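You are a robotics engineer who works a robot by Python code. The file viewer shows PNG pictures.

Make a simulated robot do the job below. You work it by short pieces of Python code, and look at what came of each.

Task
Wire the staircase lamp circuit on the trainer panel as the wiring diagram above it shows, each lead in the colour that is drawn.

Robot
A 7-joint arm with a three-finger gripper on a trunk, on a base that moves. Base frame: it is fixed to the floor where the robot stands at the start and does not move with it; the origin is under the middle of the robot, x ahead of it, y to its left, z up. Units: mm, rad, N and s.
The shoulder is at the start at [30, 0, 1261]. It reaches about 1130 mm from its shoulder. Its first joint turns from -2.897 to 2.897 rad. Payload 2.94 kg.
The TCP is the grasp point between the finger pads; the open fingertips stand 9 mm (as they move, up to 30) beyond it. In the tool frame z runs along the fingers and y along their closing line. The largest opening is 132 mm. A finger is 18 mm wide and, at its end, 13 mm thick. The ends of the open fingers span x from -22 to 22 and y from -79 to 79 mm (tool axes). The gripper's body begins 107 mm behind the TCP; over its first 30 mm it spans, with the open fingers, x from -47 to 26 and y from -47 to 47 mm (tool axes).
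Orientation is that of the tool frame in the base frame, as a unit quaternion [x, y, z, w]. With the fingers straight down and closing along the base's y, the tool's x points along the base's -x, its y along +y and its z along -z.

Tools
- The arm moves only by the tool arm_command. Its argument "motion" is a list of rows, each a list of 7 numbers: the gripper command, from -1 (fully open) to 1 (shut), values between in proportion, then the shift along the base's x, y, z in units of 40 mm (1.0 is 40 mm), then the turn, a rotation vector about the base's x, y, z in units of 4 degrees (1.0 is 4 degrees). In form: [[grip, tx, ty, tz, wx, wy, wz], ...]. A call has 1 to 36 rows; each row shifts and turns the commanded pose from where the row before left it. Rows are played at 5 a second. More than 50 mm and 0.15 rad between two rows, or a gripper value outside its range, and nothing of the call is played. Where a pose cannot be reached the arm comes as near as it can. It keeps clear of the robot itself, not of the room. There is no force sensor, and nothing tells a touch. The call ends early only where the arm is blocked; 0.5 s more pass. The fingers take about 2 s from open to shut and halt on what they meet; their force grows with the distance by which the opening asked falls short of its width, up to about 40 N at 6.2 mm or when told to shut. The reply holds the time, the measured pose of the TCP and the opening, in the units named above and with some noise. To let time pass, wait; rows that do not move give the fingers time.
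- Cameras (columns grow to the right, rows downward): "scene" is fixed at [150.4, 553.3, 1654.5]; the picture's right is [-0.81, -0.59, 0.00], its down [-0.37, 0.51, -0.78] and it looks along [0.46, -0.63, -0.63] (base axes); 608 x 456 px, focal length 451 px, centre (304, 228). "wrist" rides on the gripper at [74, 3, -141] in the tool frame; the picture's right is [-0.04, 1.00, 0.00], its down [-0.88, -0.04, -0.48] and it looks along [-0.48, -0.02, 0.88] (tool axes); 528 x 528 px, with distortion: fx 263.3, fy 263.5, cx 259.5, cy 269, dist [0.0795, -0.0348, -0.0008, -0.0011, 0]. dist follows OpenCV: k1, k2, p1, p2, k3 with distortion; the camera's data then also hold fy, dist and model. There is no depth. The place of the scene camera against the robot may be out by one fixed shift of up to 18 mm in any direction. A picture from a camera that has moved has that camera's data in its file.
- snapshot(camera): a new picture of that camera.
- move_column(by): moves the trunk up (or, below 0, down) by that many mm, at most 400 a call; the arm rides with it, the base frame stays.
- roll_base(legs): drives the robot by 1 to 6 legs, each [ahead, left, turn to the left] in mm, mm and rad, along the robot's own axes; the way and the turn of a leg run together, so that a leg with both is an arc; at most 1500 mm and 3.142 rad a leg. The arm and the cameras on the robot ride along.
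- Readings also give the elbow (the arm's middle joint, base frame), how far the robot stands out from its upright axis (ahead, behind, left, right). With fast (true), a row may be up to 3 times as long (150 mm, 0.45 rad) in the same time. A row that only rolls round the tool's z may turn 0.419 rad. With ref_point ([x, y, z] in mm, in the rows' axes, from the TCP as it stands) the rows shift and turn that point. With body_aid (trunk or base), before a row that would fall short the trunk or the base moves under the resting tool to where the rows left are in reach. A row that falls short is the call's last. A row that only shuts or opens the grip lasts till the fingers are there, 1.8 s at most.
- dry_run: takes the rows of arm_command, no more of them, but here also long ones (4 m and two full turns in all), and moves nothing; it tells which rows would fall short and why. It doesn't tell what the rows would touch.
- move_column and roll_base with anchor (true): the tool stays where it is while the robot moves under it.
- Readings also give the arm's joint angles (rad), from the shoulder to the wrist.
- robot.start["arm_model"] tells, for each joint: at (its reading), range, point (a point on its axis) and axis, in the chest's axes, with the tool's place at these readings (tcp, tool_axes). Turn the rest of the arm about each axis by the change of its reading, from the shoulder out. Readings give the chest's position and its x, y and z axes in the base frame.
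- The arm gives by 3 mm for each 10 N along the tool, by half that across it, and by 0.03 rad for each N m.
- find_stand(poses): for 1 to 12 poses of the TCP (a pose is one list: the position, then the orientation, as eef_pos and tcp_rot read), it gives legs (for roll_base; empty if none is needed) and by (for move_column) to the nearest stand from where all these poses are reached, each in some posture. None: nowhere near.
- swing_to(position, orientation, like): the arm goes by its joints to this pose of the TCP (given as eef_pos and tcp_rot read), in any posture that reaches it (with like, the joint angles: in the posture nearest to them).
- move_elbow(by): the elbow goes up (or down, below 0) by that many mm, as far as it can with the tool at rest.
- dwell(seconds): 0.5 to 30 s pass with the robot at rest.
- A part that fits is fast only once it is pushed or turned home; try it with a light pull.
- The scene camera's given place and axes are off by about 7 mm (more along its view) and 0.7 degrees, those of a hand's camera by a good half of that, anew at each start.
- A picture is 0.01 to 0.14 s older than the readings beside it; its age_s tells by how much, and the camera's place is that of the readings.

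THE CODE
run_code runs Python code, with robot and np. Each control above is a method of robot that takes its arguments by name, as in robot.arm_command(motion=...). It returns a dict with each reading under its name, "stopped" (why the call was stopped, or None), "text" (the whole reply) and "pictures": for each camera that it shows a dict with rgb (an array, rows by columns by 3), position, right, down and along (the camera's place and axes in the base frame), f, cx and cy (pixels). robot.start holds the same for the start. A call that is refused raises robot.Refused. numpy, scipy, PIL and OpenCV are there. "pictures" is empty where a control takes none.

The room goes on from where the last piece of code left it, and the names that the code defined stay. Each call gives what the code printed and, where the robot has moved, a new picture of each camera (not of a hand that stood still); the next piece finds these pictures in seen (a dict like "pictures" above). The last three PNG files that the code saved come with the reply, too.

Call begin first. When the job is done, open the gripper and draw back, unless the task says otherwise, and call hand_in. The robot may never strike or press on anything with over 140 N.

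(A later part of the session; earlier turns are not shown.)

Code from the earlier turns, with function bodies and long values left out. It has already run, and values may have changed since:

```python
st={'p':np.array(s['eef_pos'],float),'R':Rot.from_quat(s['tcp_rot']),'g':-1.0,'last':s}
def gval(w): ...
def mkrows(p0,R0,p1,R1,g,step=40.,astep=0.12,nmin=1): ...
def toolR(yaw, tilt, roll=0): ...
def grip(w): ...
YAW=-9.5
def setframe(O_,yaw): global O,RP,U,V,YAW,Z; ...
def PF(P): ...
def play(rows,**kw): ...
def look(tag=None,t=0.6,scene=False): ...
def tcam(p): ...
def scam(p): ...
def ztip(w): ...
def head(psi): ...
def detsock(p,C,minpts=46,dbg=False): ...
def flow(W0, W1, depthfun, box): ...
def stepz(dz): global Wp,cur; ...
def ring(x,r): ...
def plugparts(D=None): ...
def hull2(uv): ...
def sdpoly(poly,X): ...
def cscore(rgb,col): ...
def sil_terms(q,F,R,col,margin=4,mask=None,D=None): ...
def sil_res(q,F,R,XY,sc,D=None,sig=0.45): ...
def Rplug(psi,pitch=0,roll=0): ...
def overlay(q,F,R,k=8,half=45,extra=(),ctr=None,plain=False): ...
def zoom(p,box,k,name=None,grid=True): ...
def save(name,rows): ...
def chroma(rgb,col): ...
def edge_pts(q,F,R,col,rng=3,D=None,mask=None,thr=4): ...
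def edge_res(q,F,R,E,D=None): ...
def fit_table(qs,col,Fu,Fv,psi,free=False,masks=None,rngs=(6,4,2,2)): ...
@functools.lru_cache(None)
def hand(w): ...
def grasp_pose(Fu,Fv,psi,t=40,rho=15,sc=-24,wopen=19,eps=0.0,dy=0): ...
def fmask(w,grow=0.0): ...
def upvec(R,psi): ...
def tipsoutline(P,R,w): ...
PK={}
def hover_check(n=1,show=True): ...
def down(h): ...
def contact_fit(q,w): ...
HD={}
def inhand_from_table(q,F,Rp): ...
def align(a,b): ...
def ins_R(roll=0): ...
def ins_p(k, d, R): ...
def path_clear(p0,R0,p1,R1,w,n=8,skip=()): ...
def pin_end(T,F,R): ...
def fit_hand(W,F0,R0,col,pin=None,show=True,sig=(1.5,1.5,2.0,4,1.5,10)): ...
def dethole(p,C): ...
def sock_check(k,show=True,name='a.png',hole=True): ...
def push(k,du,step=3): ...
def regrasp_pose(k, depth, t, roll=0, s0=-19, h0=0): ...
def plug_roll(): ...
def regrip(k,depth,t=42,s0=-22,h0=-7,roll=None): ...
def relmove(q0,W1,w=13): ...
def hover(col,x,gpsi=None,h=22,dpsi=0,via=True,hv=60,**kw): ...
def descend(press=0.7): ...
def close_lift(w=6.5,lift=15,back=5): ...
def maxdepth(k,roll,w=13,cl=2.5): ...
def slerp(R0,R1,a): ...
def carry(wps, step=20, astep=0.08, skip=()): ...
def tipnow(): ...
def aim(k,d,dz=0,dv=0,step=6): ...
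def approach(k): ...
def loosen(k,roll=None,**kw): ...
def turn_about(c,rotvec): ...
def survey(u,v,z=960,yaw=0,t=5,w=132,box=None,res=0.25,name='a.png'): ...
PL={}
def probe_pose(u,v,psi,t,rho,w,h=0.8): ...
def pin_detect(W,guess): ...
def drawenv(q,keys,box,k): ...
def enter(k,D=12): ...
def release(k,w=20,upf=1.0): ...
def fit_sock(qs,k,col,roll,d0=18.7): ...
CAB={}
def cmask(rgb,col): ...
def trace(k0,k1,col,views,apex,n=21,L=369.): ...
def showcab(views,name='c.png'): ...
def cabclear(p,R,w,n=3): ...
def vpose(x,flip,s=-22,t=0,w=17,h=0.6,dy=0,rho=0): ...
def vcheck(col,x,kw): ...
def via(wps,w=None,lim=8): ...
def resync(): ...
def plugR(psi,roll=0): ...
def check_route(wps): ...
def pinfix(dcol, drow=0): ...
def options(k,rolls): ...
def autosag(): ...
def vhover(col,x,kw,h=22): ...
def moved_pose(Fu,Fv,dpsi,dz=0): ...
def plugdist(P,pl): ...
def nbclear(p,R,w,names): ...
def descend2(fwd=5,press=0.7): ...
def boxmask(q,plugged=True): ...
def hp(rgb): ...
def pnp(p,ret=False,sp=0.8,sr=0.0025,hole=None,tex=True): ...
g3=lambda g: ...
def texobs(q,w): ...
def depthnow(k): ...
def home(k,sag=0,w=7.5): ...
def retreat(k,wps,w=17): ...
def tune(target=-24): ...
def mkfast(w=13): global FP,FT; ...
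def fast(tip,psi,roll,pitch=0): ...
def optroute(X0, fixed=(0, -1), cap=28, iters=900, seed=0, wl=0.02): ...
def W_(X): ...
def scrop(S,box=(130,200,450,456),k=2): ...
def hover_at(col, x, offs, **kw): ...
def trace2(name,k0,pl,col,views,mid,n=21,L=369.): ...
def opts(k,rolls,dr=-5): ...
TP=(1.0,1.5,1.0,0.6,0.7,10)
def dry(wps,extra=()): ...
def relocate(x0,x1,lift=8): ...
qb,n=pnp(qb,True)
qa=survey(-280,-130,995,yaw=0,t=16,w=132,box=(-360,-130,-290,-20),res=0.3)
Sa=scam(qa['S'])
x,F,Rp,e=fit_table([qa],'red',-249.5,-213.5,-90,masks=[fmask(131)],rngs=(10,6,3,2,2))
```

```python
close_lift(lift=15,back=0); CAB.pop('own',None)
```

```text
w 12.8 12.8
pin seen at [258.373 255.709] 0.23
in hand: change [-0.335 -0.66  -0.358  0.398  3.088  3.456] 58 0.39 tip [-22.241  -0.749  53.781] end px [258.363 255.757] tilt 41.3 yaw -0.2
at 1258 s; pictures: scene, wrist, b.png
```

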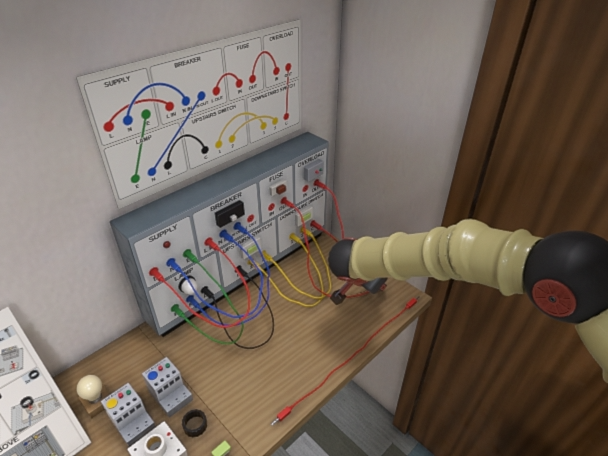

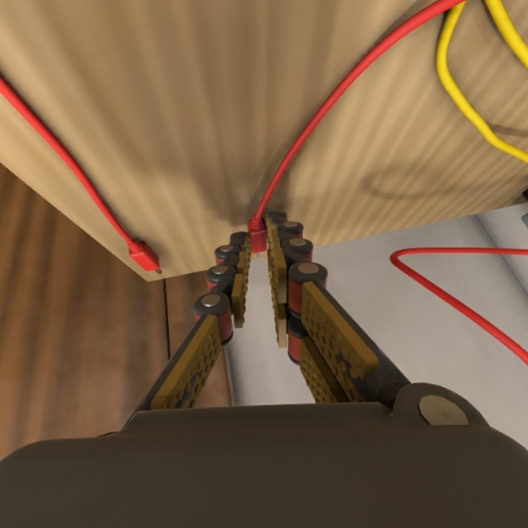

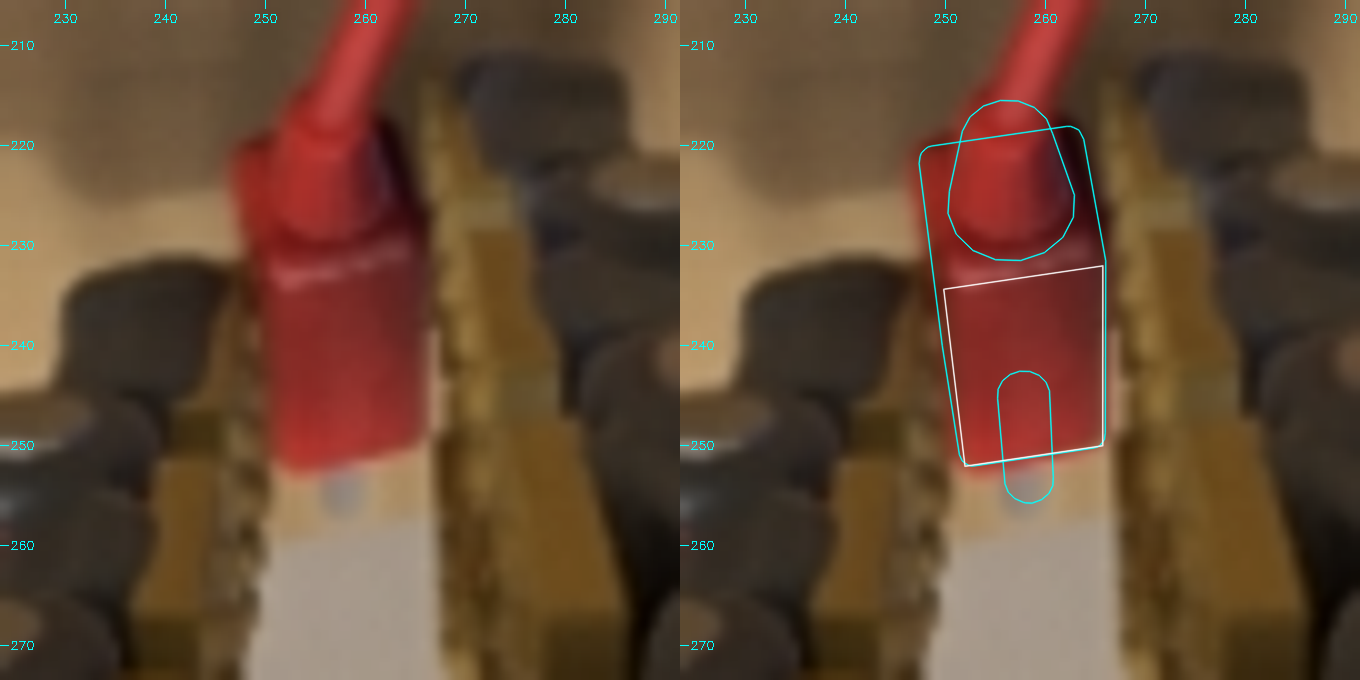

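```python
print(TP)
fit_hand(PK['Wb'],PK['F0'],PK['R0'],'red',pin=(257.9,257.0),sig=TP)
opts('OI',(-30,-35,-40,-45,-50))
```

```text
(1.0, 1.5, 1.0, 0.6, 0.7, 10)
in hand: change [-0.012 -0.765 -0.024 -0.475  0.495  2.341] 56 0.39 tip [-22.996  -1.092  52.801] end px [258.008 257.031] tilt 38.6 yaw -0.6
-30 14.4 clear: [(4.1, 'Ttip', 'ovl'), (4.8, 'Btip', 'panel'), (5.0, 'T', 'ovb')]
   regrip clear: [(5.7, 'Btip', 'panel'), (10.4, 'Ttip', 'OO'), (12.2, 'T', 'ovl')]
   open clear: [(7.1, 'Ttip', 'OO'), (12.4, 'Btip', 'panel'), (16.8, 'Ttip', 'ovl')]
    [(14, 'Ttip', 'DC-OO')]
-35 14.4 clear: [(3.8, 'Ttip', 'ovl'), (4.8, 'Btip', 'panel'), (6.6, 'T', 'ovb')]
   regrip clear: [(5.7, 'Btip', 'panel'), (10.4, 'Ttip', 'OO'), (11.9, 'T', 'ovl')]
   open clear: [(7.3, 'Ttip', 'OO'), (12.4, 'Btip', 'panel'), (16.0, 'Ttip', 'ovl')]
    [(15, 'Ttip', 'DC-OO')]
-40 14.4 clear: [(3.4, 'Ttip', 'ovl'), (4.8, 'Btip', 'panel'), (8.6, 'T', 'ovl')]
   regrip clear: [(5.7, 'Btip', 'panel'), (10.7, 'Ttip', 'OO'), (11.8, 'T', 'ovl')]
   open clear: [(7.7, 'Ttip', 'OO'), (12.4, 'Btip', 'panel'), (15.1, 'Ttip', 'ovl')]
    [(16, 'Ttip', 'DC-OO')]
-45 14.4 clear: [(3.3, 'Ttip', 'ovl'), (4.8, 'Btip', 'panel'), (8.6, 'T', 'ovl')]
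   regrip clear: [(5.7, 'Btip', 'panel'), (11.1, 'Ttip', 'OO'), (11.7, 'T', 'ovl')]
   open clear: [(8.4, 'Ttip', 'OO'), (12.4, 'Btip', 'panel'), (14.3, 'Ttip', 'ovl')]
    [(17, 'Ttip', 'DC-OO')]
-50 14.4 clear: [(3.3, 'Ttip', 'ovl'), (4.8, 'Btip', 'panel'), (8.6, 'T', 'ovl')]
   regrip clear: [(5.7, 'Btip', 'panel'), (11.7, 'T', 'ovl'), (11.7, 'Ttip', 'OO')]
   open clear: [(9.6, 'Ttip', 'OO'), (12.4, 'Btip', 'panel'), (13.6, 'Ttip', 'ovl')]
    [(19, 'Ttip', 'DC-OO')]
at 1258 s; pictures: b.png
```

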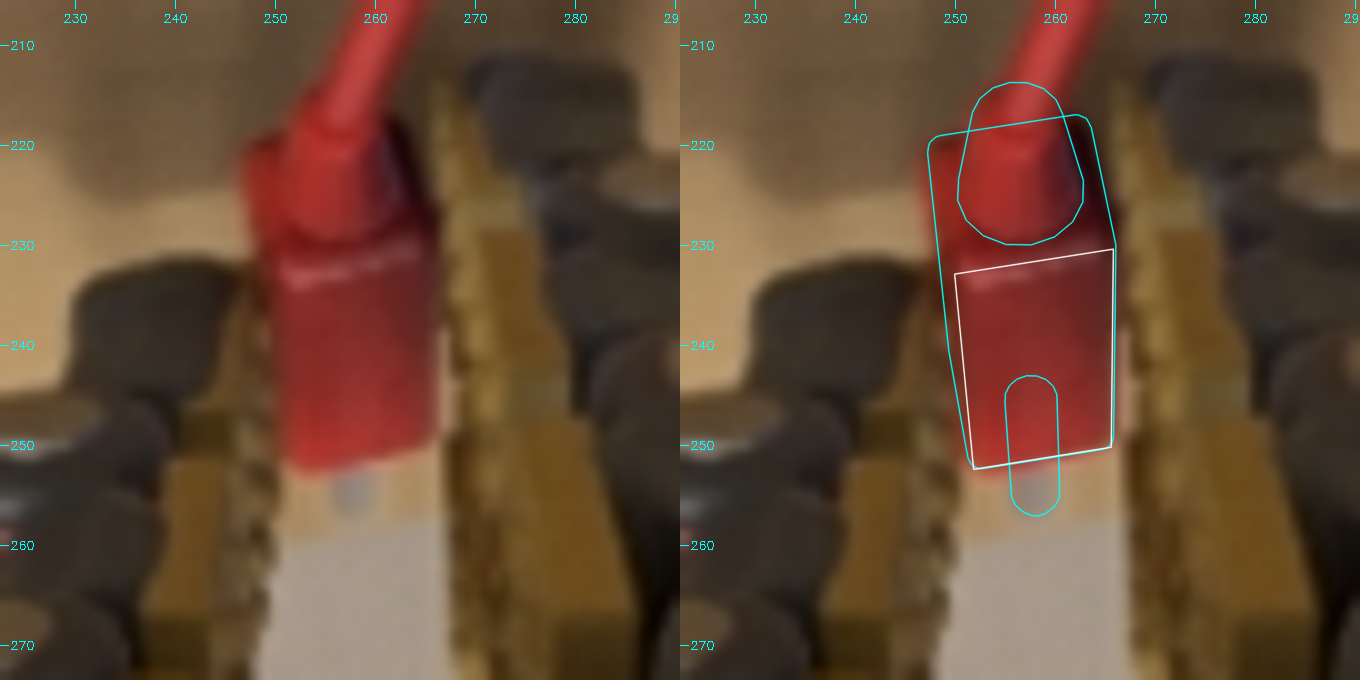

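```python
print(PF(st['p']+st['R'].apply(HD['tip'])))
wps=[((-255,-225,880),plugR(-85,5)),((-225,-195,985),plugR(-45,-15)),((-130,-170,1025),plugR(-8,-38)),((-60,-178,1012),plugR(0,-40)),((-28,-181.5,1005.8),ins_R(-40))]
check_route(wps); dry(wps)
```

```text
[-252.772 -232.363  818.264]
(-255, -225, 880) 11.5 (57, 'A', 'DC-OO')
(-225, -195, 985) 72.3 (61, 'A', 'DC-OO')
(-130, -170, 1025) 107.8 (81, 'Atip', 'DC-OO')
(-60, -178, 1012) 52.8 (37, 'Atip', 'DC-OO')
(-28, -181.5, 1005.8) 31.8 (30, 'Atip', 'DC-OO')
17 every row is in reach
at 1258 s; pictures: scene, wrist
```

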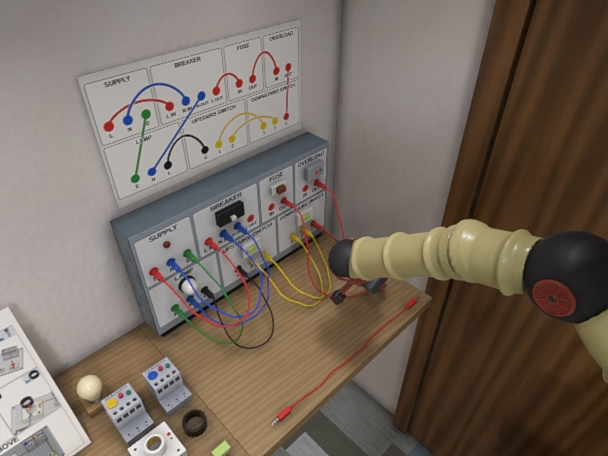

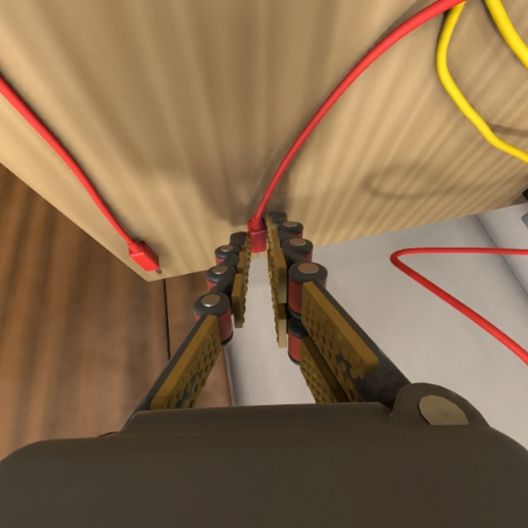

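```python
r=carry(wps[:3],18)
```

```text
path [11.5, 72.3, 107.8]
[0.185, -0.058, 0.581, 1.447, -1.002, 0.714, 0.513] 12.8
at 1263 s; pictures: scene, wrist
```

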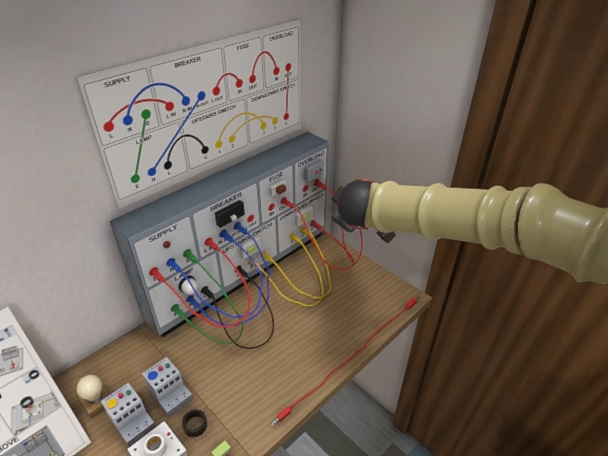

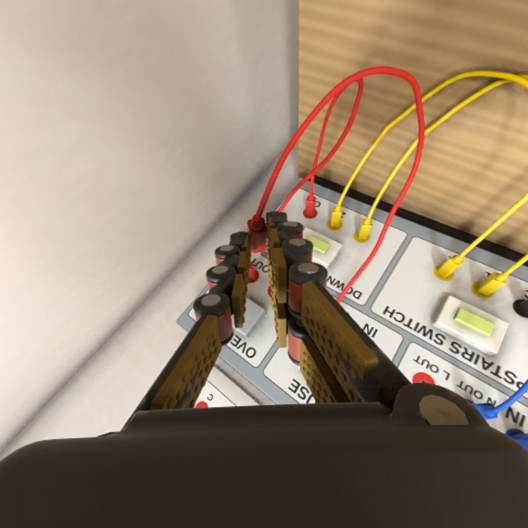

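```python
r=carry(wps[3:],15); HD['k']='OI'; sock_check('OI',show=False); approach('OI')
```

```text
path [52.8, 31.8]
[0.239, 0.171, 0.522, 1.262, -0.974, 0.583, 0.346] 12.8
OI,tex42(0.07) | tip-socket [-24.68  -1.73   2.32] axis [-0.4  0. ] tip off [ 3.3 -1.8  2.3] w 12.8
OI,tex44(0.07) | tip-socket [-13.23   0.39  -0.14] axis [-0.4 -0. ] tip off [ 3.1 -1.4  2.2] w 12.8
OI,tex46(0.07) | tip-socket [-7.97  0.43 -0.41] axis [-0.4  0. ] tip off [ 3.1 -0.9  1.8] w 12.8
OI,tex47(0.07) | tip-socket [-7.94  0.42 -0.37] axis [-0.4  0. ] tip off [ 2.7 -0.5  1.4] w 12.8
tex50(0.06) | tip-socket [-2.95 -0.33  0.47] axis [-0.5  0. ] tip off [ 2.7 -0.9  1.9] w 12.8
at 1271 s; pictures: scene, wrist, a.png
```

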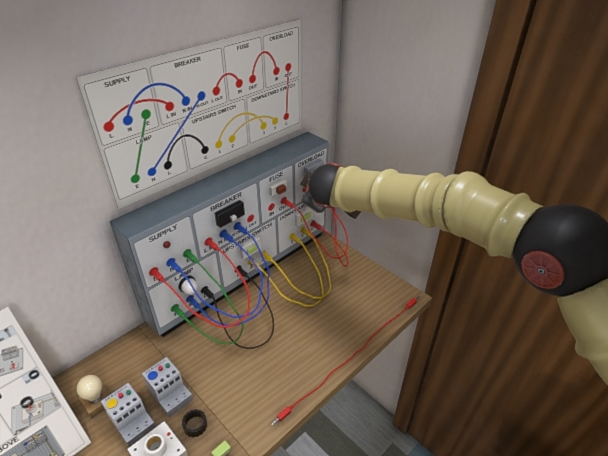

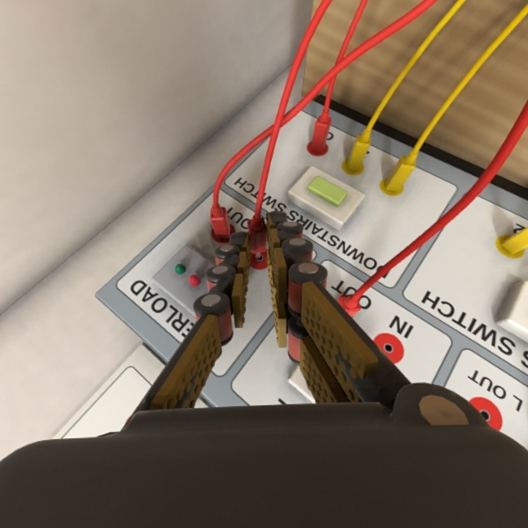

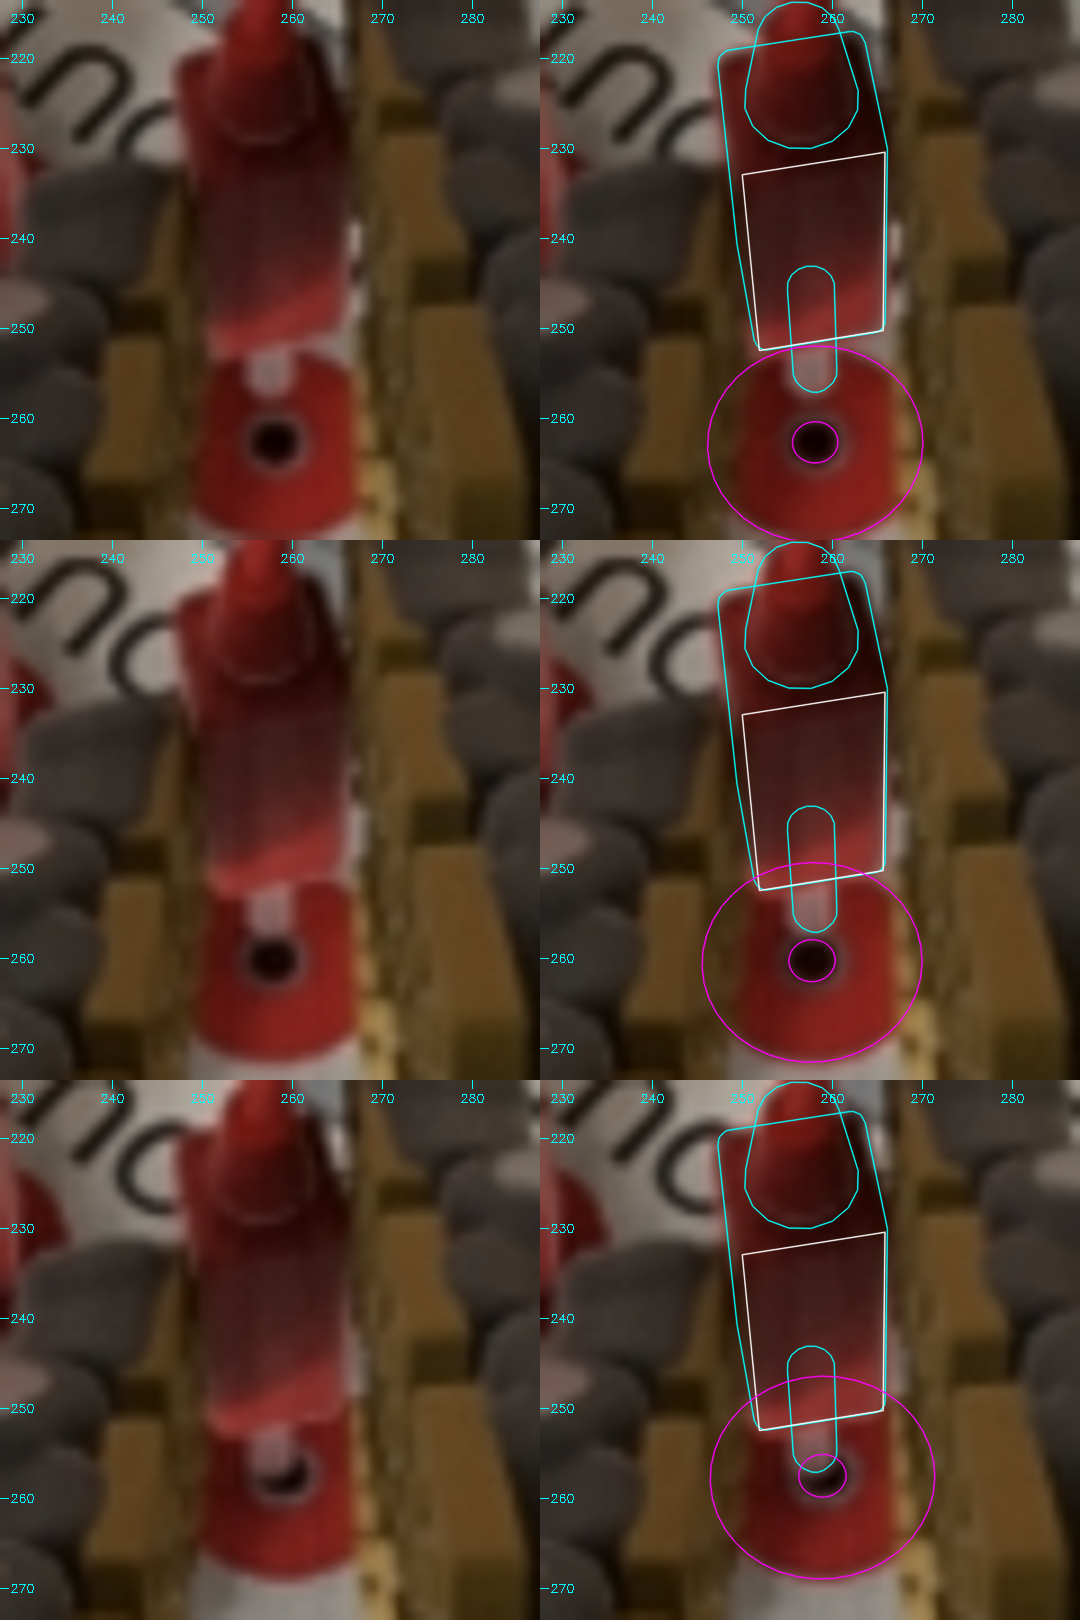

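```python
pinfix(-0.4,0.5); ok=enter('OI',12); print(ok,HD['e'])
```

```text
tex52(0.06) | tip-socket [ 0.88  0.12 -0.29] axis [-0.4  0. ] tip off [ 2.6 -0.7  1.6] w 12.8
FI,tex56(0.06) | tip-socket [4.3  0.18 0.05] axis [-0.4 -0. ] tip off [ 2.5 -0.7  1.9] w 12.8
FI,tex56(0.05) | tip-socket [6.42 0.14 0.12] axis [-0.5 -0.2] tip off [ 1.2 -0.7  2. ] w 12.4
FI,tex60(0.06) | tip-socket [10.36  0.11  0.26] axis [-0.5 -0.1] tip off [ 1.6 -0.7  2.1] w 12.4
FI,tex56(0.07) | tip-socket [11.71  0.07  0.17] axis [-0.5 -0.1] tip off [ 1.3 -0.8  2. ] w 12.4
True [11.706  0.074  0.166]
at 1277 s; pictures: scene, wrist, b.png
```

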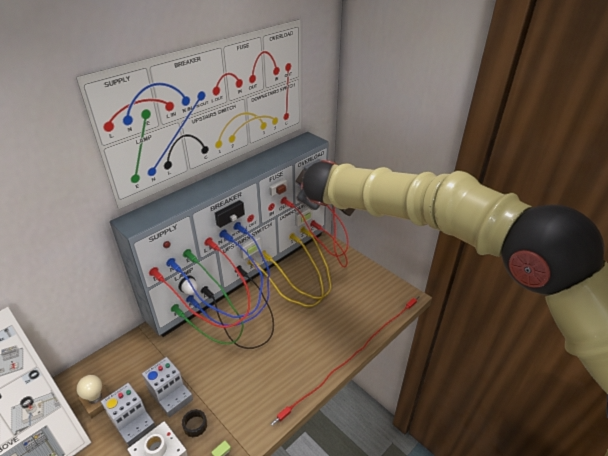

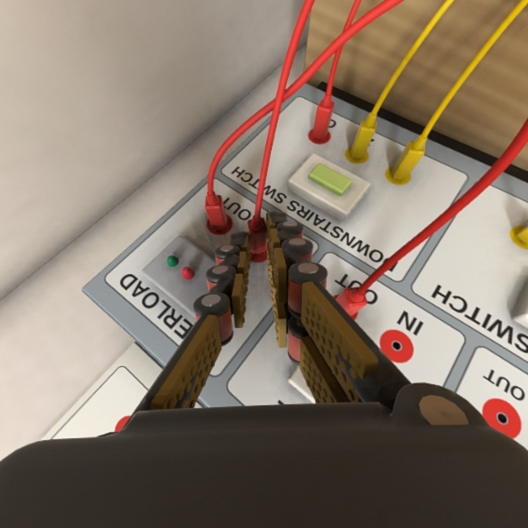

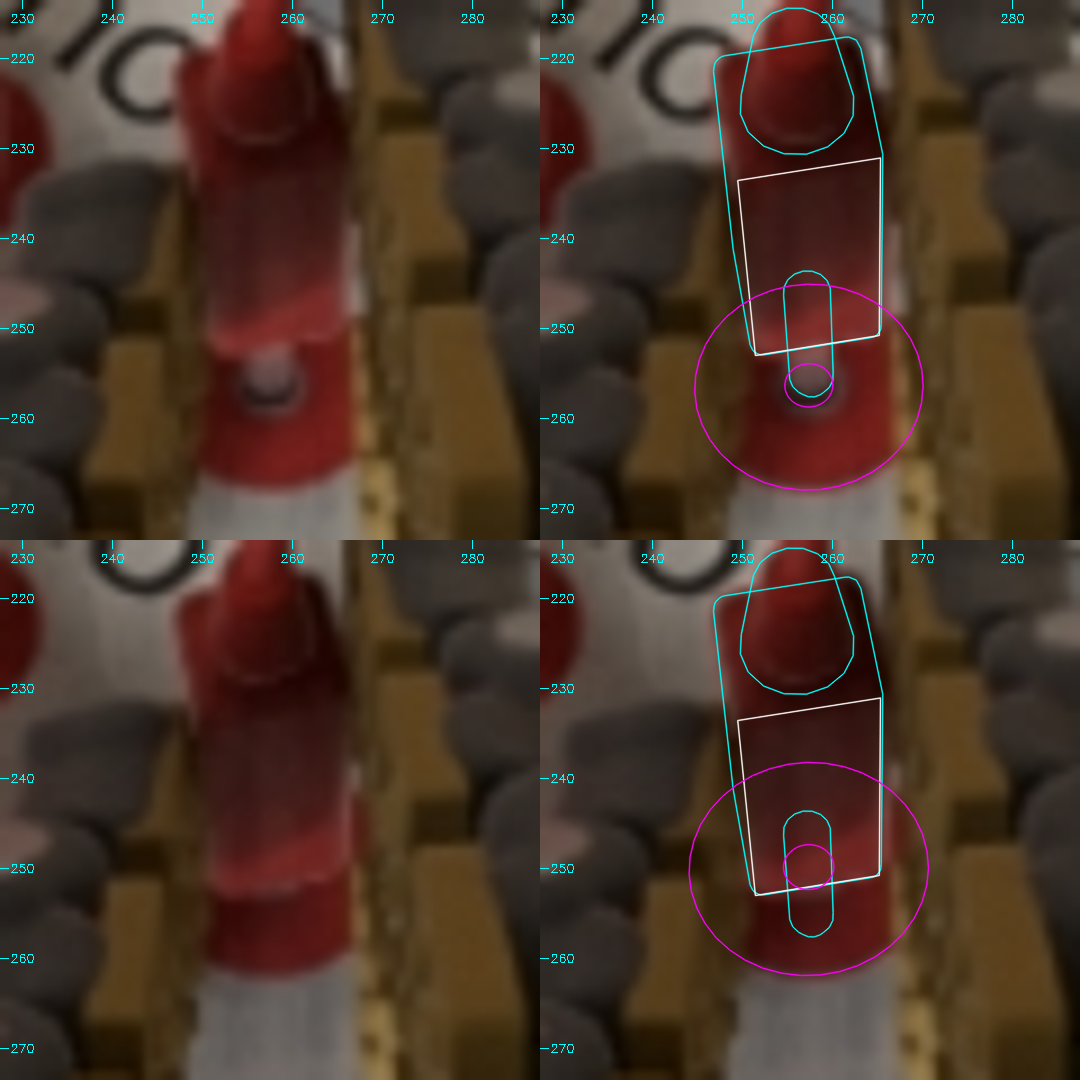

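```python
loosen('OI',roll=-45)
```

```text
FI,tex57(0.05) | tip-socket [11.54 -0.23  0.2 ] axis [-0.4 -0.2] tip off [ 2.6 -1.1  2.1] w 18.1
roll -45 clear: [(5.7, 'Btip', 'panel'), (10.7, 'Ttip', 'OO'), (11.8, 'T', 'ovl'), (12.5, 'Ttip', 'ovl')]
tex45(0.06) | tip-socket [11.8   0.51 -0.1 ] axis [0.1 0. ] tip off [ 2.8 -0.6  1.9] w 18.1
at 1280 s; pictures: scene, wrist, a.png
```

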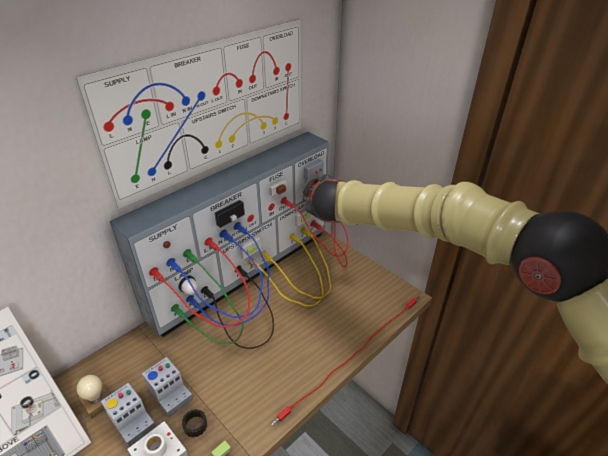

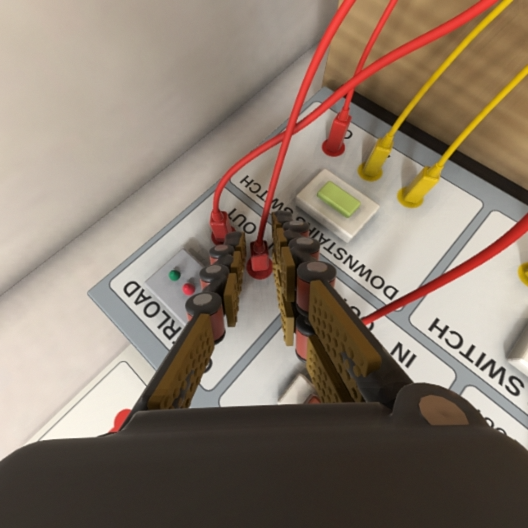

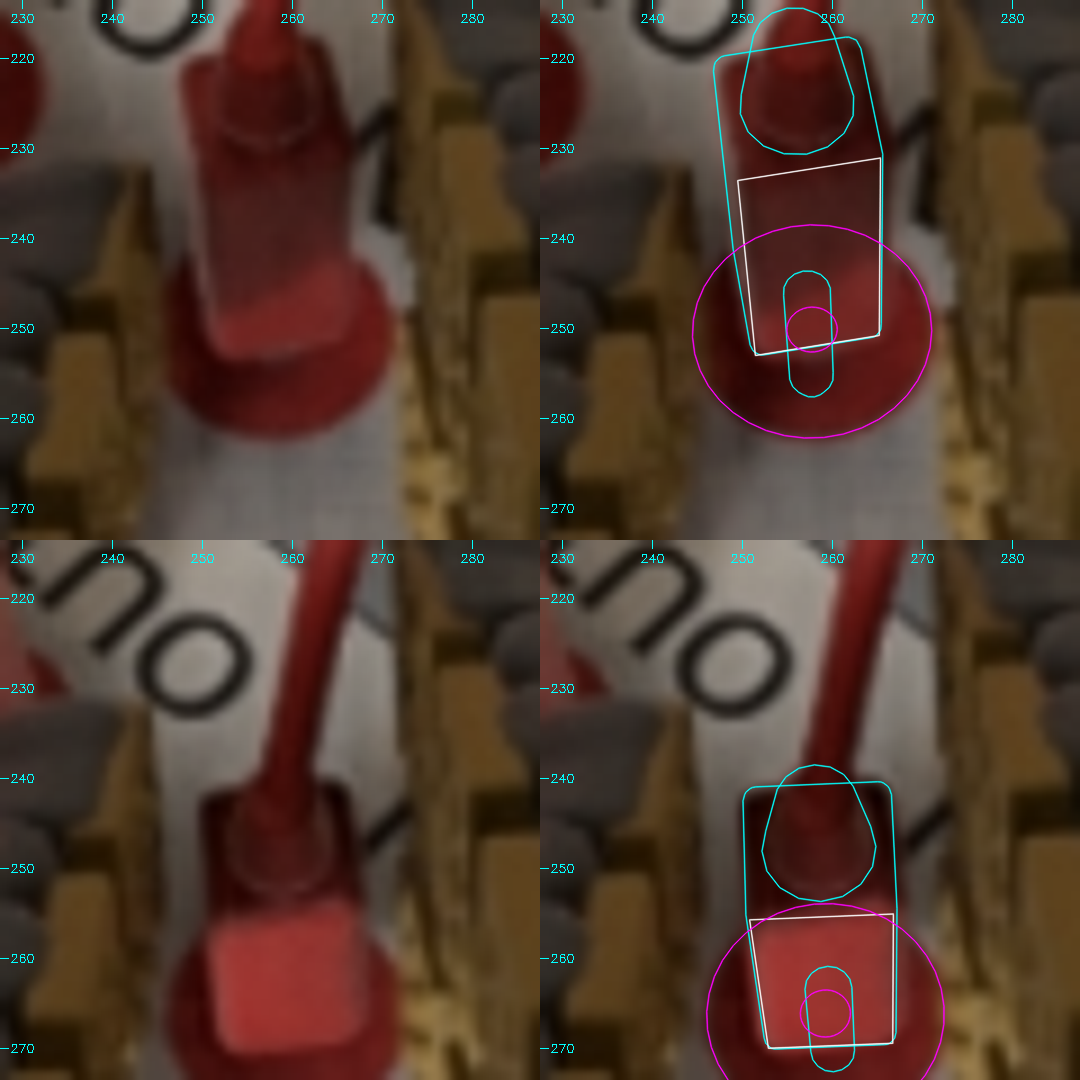

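```python
print(home('OI',sag=0))
```

```text
tex54(0.07) | tip-socket [12.17 -0.69 -0.29] axis [0.1 0.2] tip off [ 3.1 -1.3  1.6] w 12.1
tex51(0.05) | tip-socket [18.74 -0.67 -0.51] axis [-0.4 -0.1] tip off [-2.3 -1.3  1.4] w 12.1
push log (asked, moved) [(3.0, 0.4), (6.0, 2.2), (8.0, 5.5), (10.0, 6.4), (12.0, 6.5)] depth 12.3 -> 18.8 pull moved -0.1 after -0.0 ['tex52(0.06)']
True
at 1293 s; pictures: scene, wrist, b.png
```

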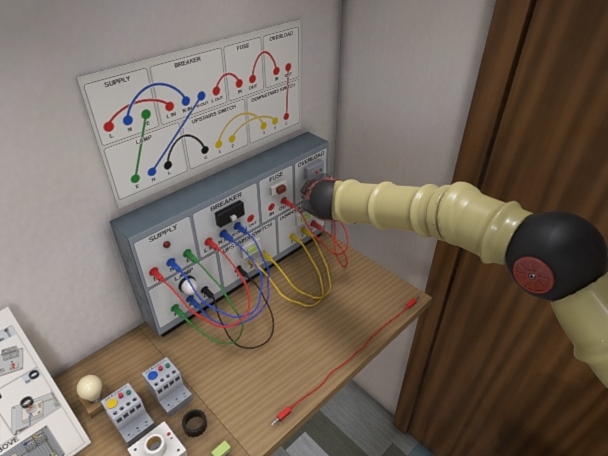

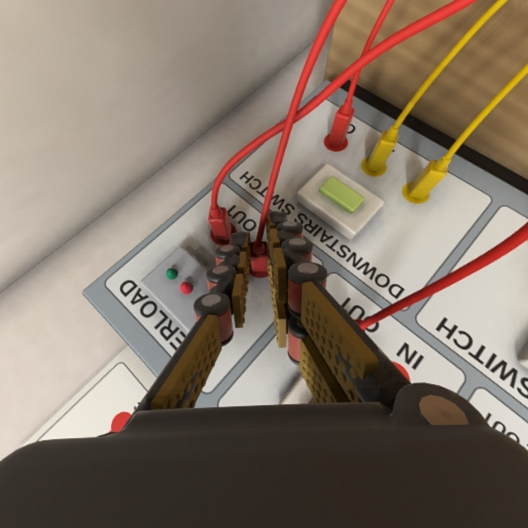

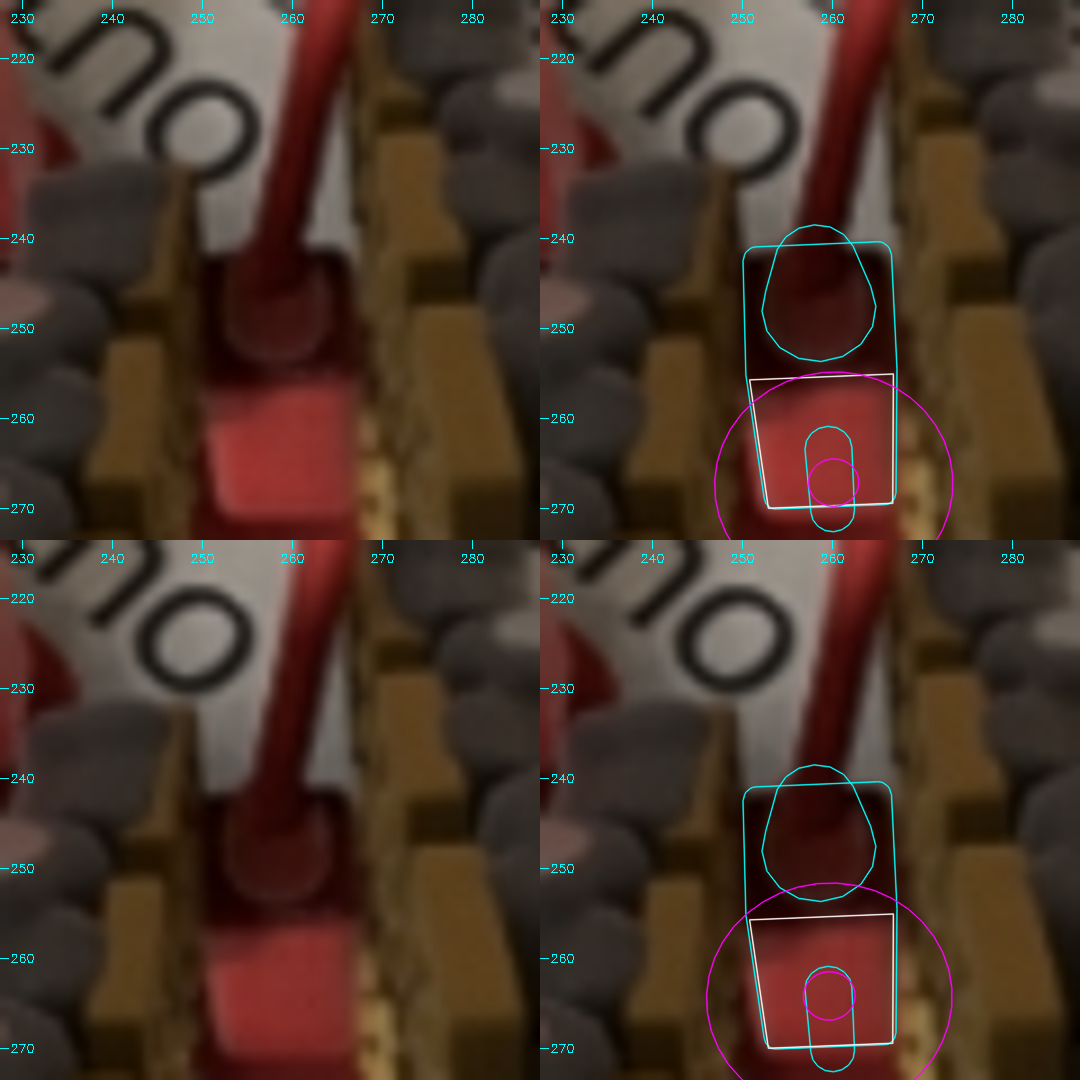

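```python
rows=retreat('OI',[(-14,9,8),(-45,28,30),(-100,45,55)],w=19)
grip(19); play(rows)
via([((-240,-90,1055),toolR(YAW,28,-15))],19)
qb=look(t=1.0,scene=True); qb,n=pnp(qb,True); print(n)
qa=survey(-300,-130,995,yaw=0,t=16,w=132,box=(-380,-130,-290,-20),res=0.3); Sa=scam(qa['S']); Sb=scam(qb['S'])
```

```text
(-14, 9, 8) 7.1 (19, 'Ttip', 'DC-OO')
(-45, 28, 30) 16.8 (38, 'Ttip', 'DC-OO')
(-100, 45, 55) 27.9 (63, 'Atip', 'DC-OO')
via [76.3]
[]
[]
at 1301 s; pictures: scene, wrist, a.png
```

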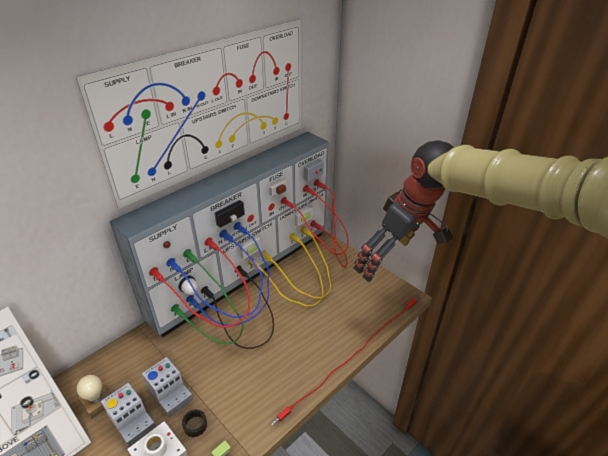

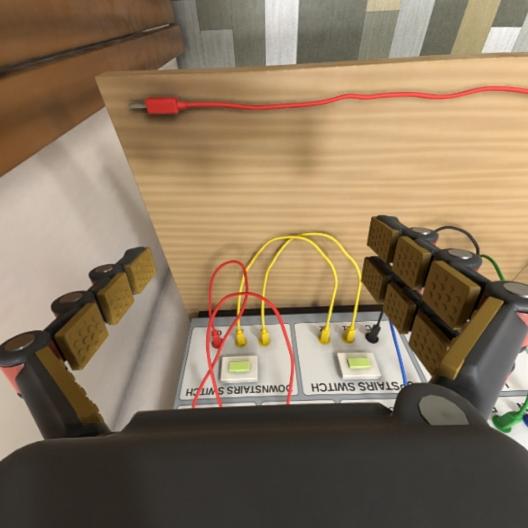

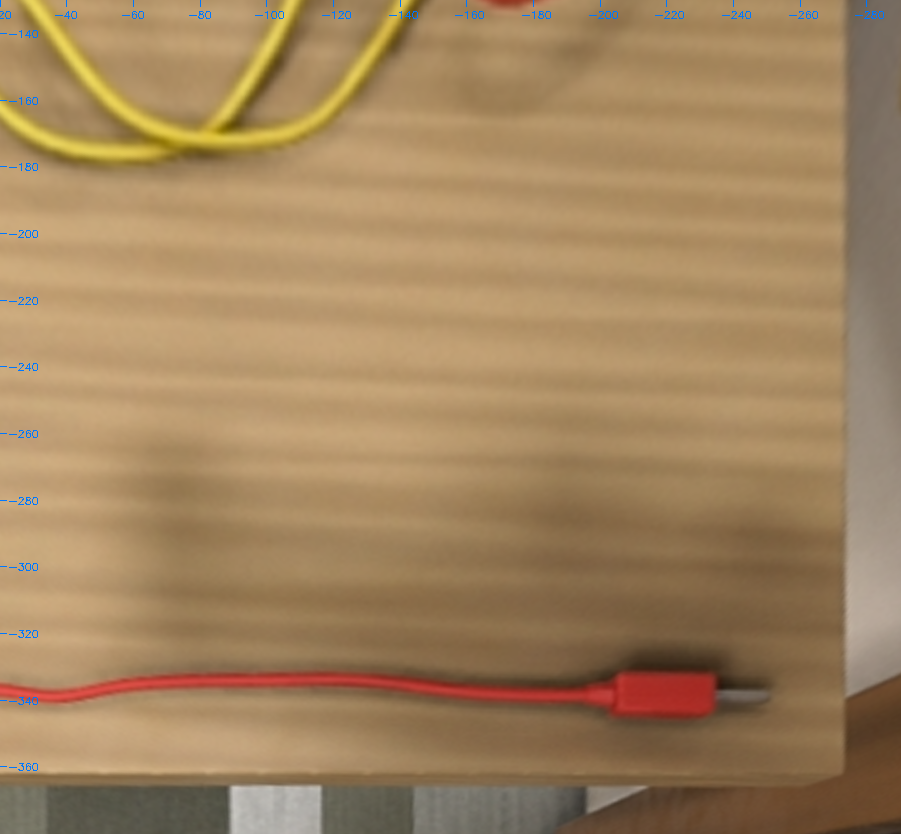

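```python
trace('FO','OI','red',[qa,qb,Sb,Sa],(-150,-145,890)); trace('DC','OO','red',[qa,qb,Sb,Sa],(-160,-165,865)); showcab([qa,qb,Sa])
x,F,Rp,e=fit_table([qa],'red',-338,-234,-90,masks=[fmask(131)],rngs=(10,6,3,2,2)); print(x,e); PL['r10R']=tuple(x)
pg,Rg,dep=grasp_pose(*x,t=38,rho=10,wopen=19); print(dep,cabclear(pg,Rg,19))
x1=(-228,-212,-74); pg1,Rg1,_=grasp_pose(*x1,t=38,rho=10,wopen=19); print(cabclear(pg1,Rg1,19),cabclear(pg1+upvec(Rg1,x1[2])*25,Rg1,21))
rows=mkrows(st['p'],st['R'],pg+Z*60,Rg,gval(19),35,0.12)+mkrows(pg+Z*60,Rg,pg,Rg,gval(19),35,0.12)+mkrows(pg,Rg,pg1,Rg1,gval(19),35,0.12)
print(len(rows),robot.dry_run(motion=rows)['text'][:400])
```

```text
FO OI [[-38, -105, 1006], [-73, -102, 994], [-104, -97, 976], [-134, -101, 955], [-156, -115, 929], [-156, -139, 903], [-129, -159, 907], [-110, -178, 933], [-94, -193, 963], [-70, -187, 990], [-38, -182, 1006]]
DC OO [[-38, -210, 876], [-75, -211, 868], [-111, -206, 857], [-144, -192, 847], [-163, -162, 851], [-150, -149, 882], [-129, -159, 911], [-110, -179, 937], [-91, -196, 965], [-70, -214, 990], [-38, -222, 1006]]
[-337.854 -234.178  -91.032] (58, 0.14)
5.411332208487916 [(146, 'palm', 'FO-OI'), (150, 'A', 'FO-OI'), (151, 'A', 'DC-OO')]
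[(54, 'A', 'DC-OO'), (54, 'B', 'DC-OO'), (60, 'Btip', 'DC-OO')] [(56, 'A', 'DC-OO'), (58, 'B', 'DC-OO'), (60, 'Atip', 'DC-OO')]
19 every row is in reach
at 1301 s; pictures: scene, wrist, c.png
```

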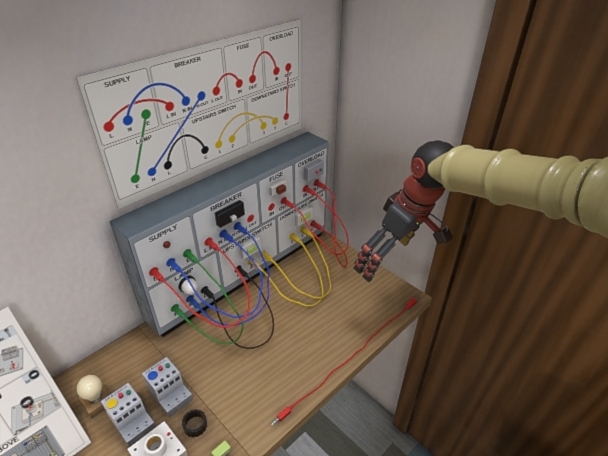

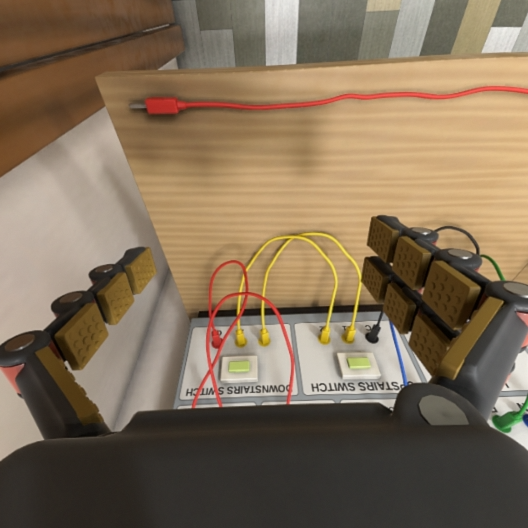

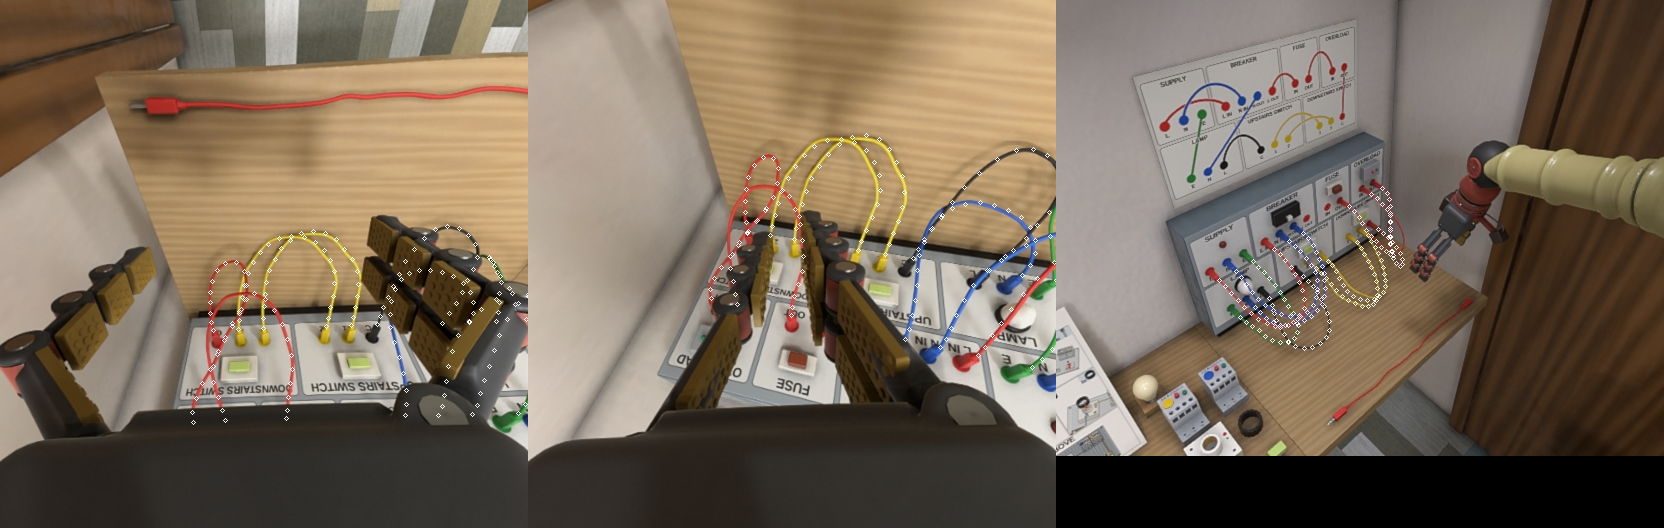

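```python
c0=CAB['FO-OI'].copy(); trace('FO','OI','red',[qa,qb,Sb,Sa],(-165,-170,915)); CAB['FO-OI(2)']=c0
grip(19); hover_at('red',x,[(70,20,0),(16,0,0)],t=38,rho=10,sc=-22,wopen=19)
```

```text
FO OI [[-38, -105, 1006], [-74, -102, 990], [-107, -97, 972], [-134, -104, 948], [-152, -121, 919], [-153, -151, 896], [-134, -182, 895], [-107, -189, 921], [-91, -194, 956], [-69, -190, 985], [-38, -182, 1006]]
(70, 20, 0) 68.9 (123, 'Btip', 'FO-OI(2)')
(16, 0, 0) 15.8 (149, 'palm', 'FO-OI(2)')
[0.276, -0.133, 0.841, 1.599, -0.929, 0.845, 2.187]
sockets [] fit [-336.425 -235.128  -91.181] (63, 0.12) to go (fwd,left,up) [ -0.462  -2.94  -16.557] rot [-0.202 -0.041 -0.007] off [ 4.298 -1.452  1.059] depth 5.4
at 1308 s; pictures: scene, wrist, a.png
```

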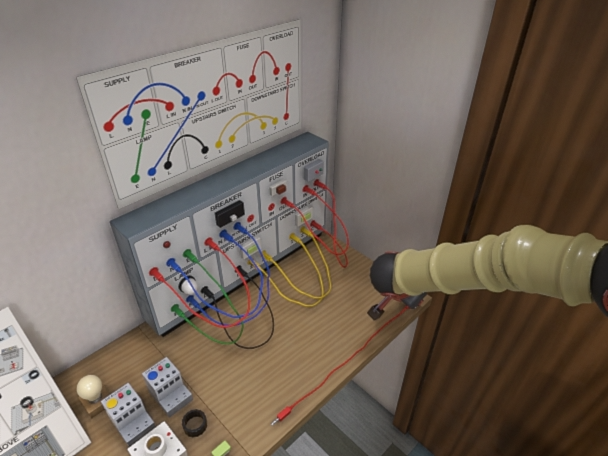

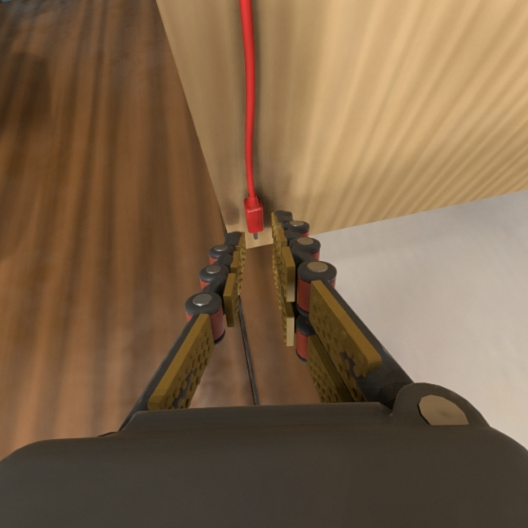

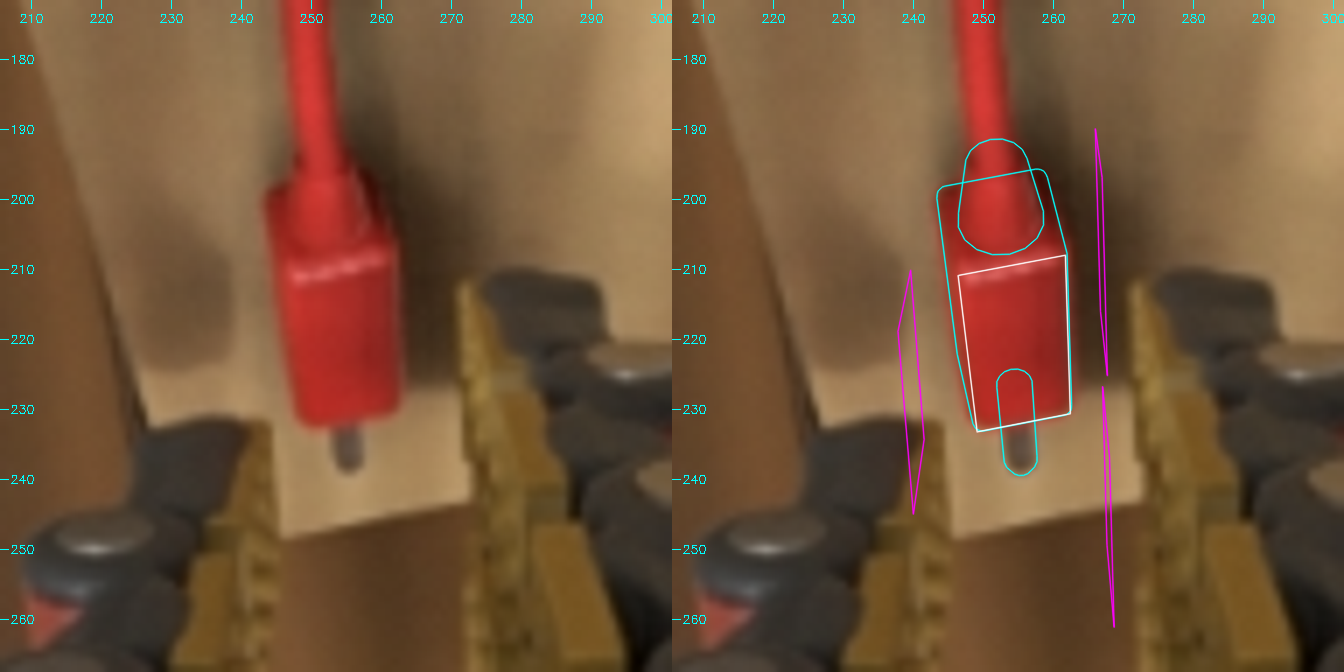

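```python
descend()
```

```text
sockets [] fit [-336.665 -237.308  -90.868] (61, 0.24) to go (fwd,left,up) [ 1.632 -0.526 -9.863] rot [-0.174 -0.107  0.31 ] off [ 4.108 -2.033  2.985] depth 5.4
sockets [] fit [-336.207 -234.455  -90.72 ] (60, 0.22) to go (fwd,left,up) [-0.307 -0.2    0.092] rot [-0.153 -0.063  0.488] off [ 4.722 -0.313  2.7  ] depth 5.4
low was -0.1 fit [-336.201 -234.593  -90.734] (60, 0.22) sc -21.9 thumb corner above axis 0.8
w 18.4
at 1311 s; pictures: scene, wrist, a.png
```

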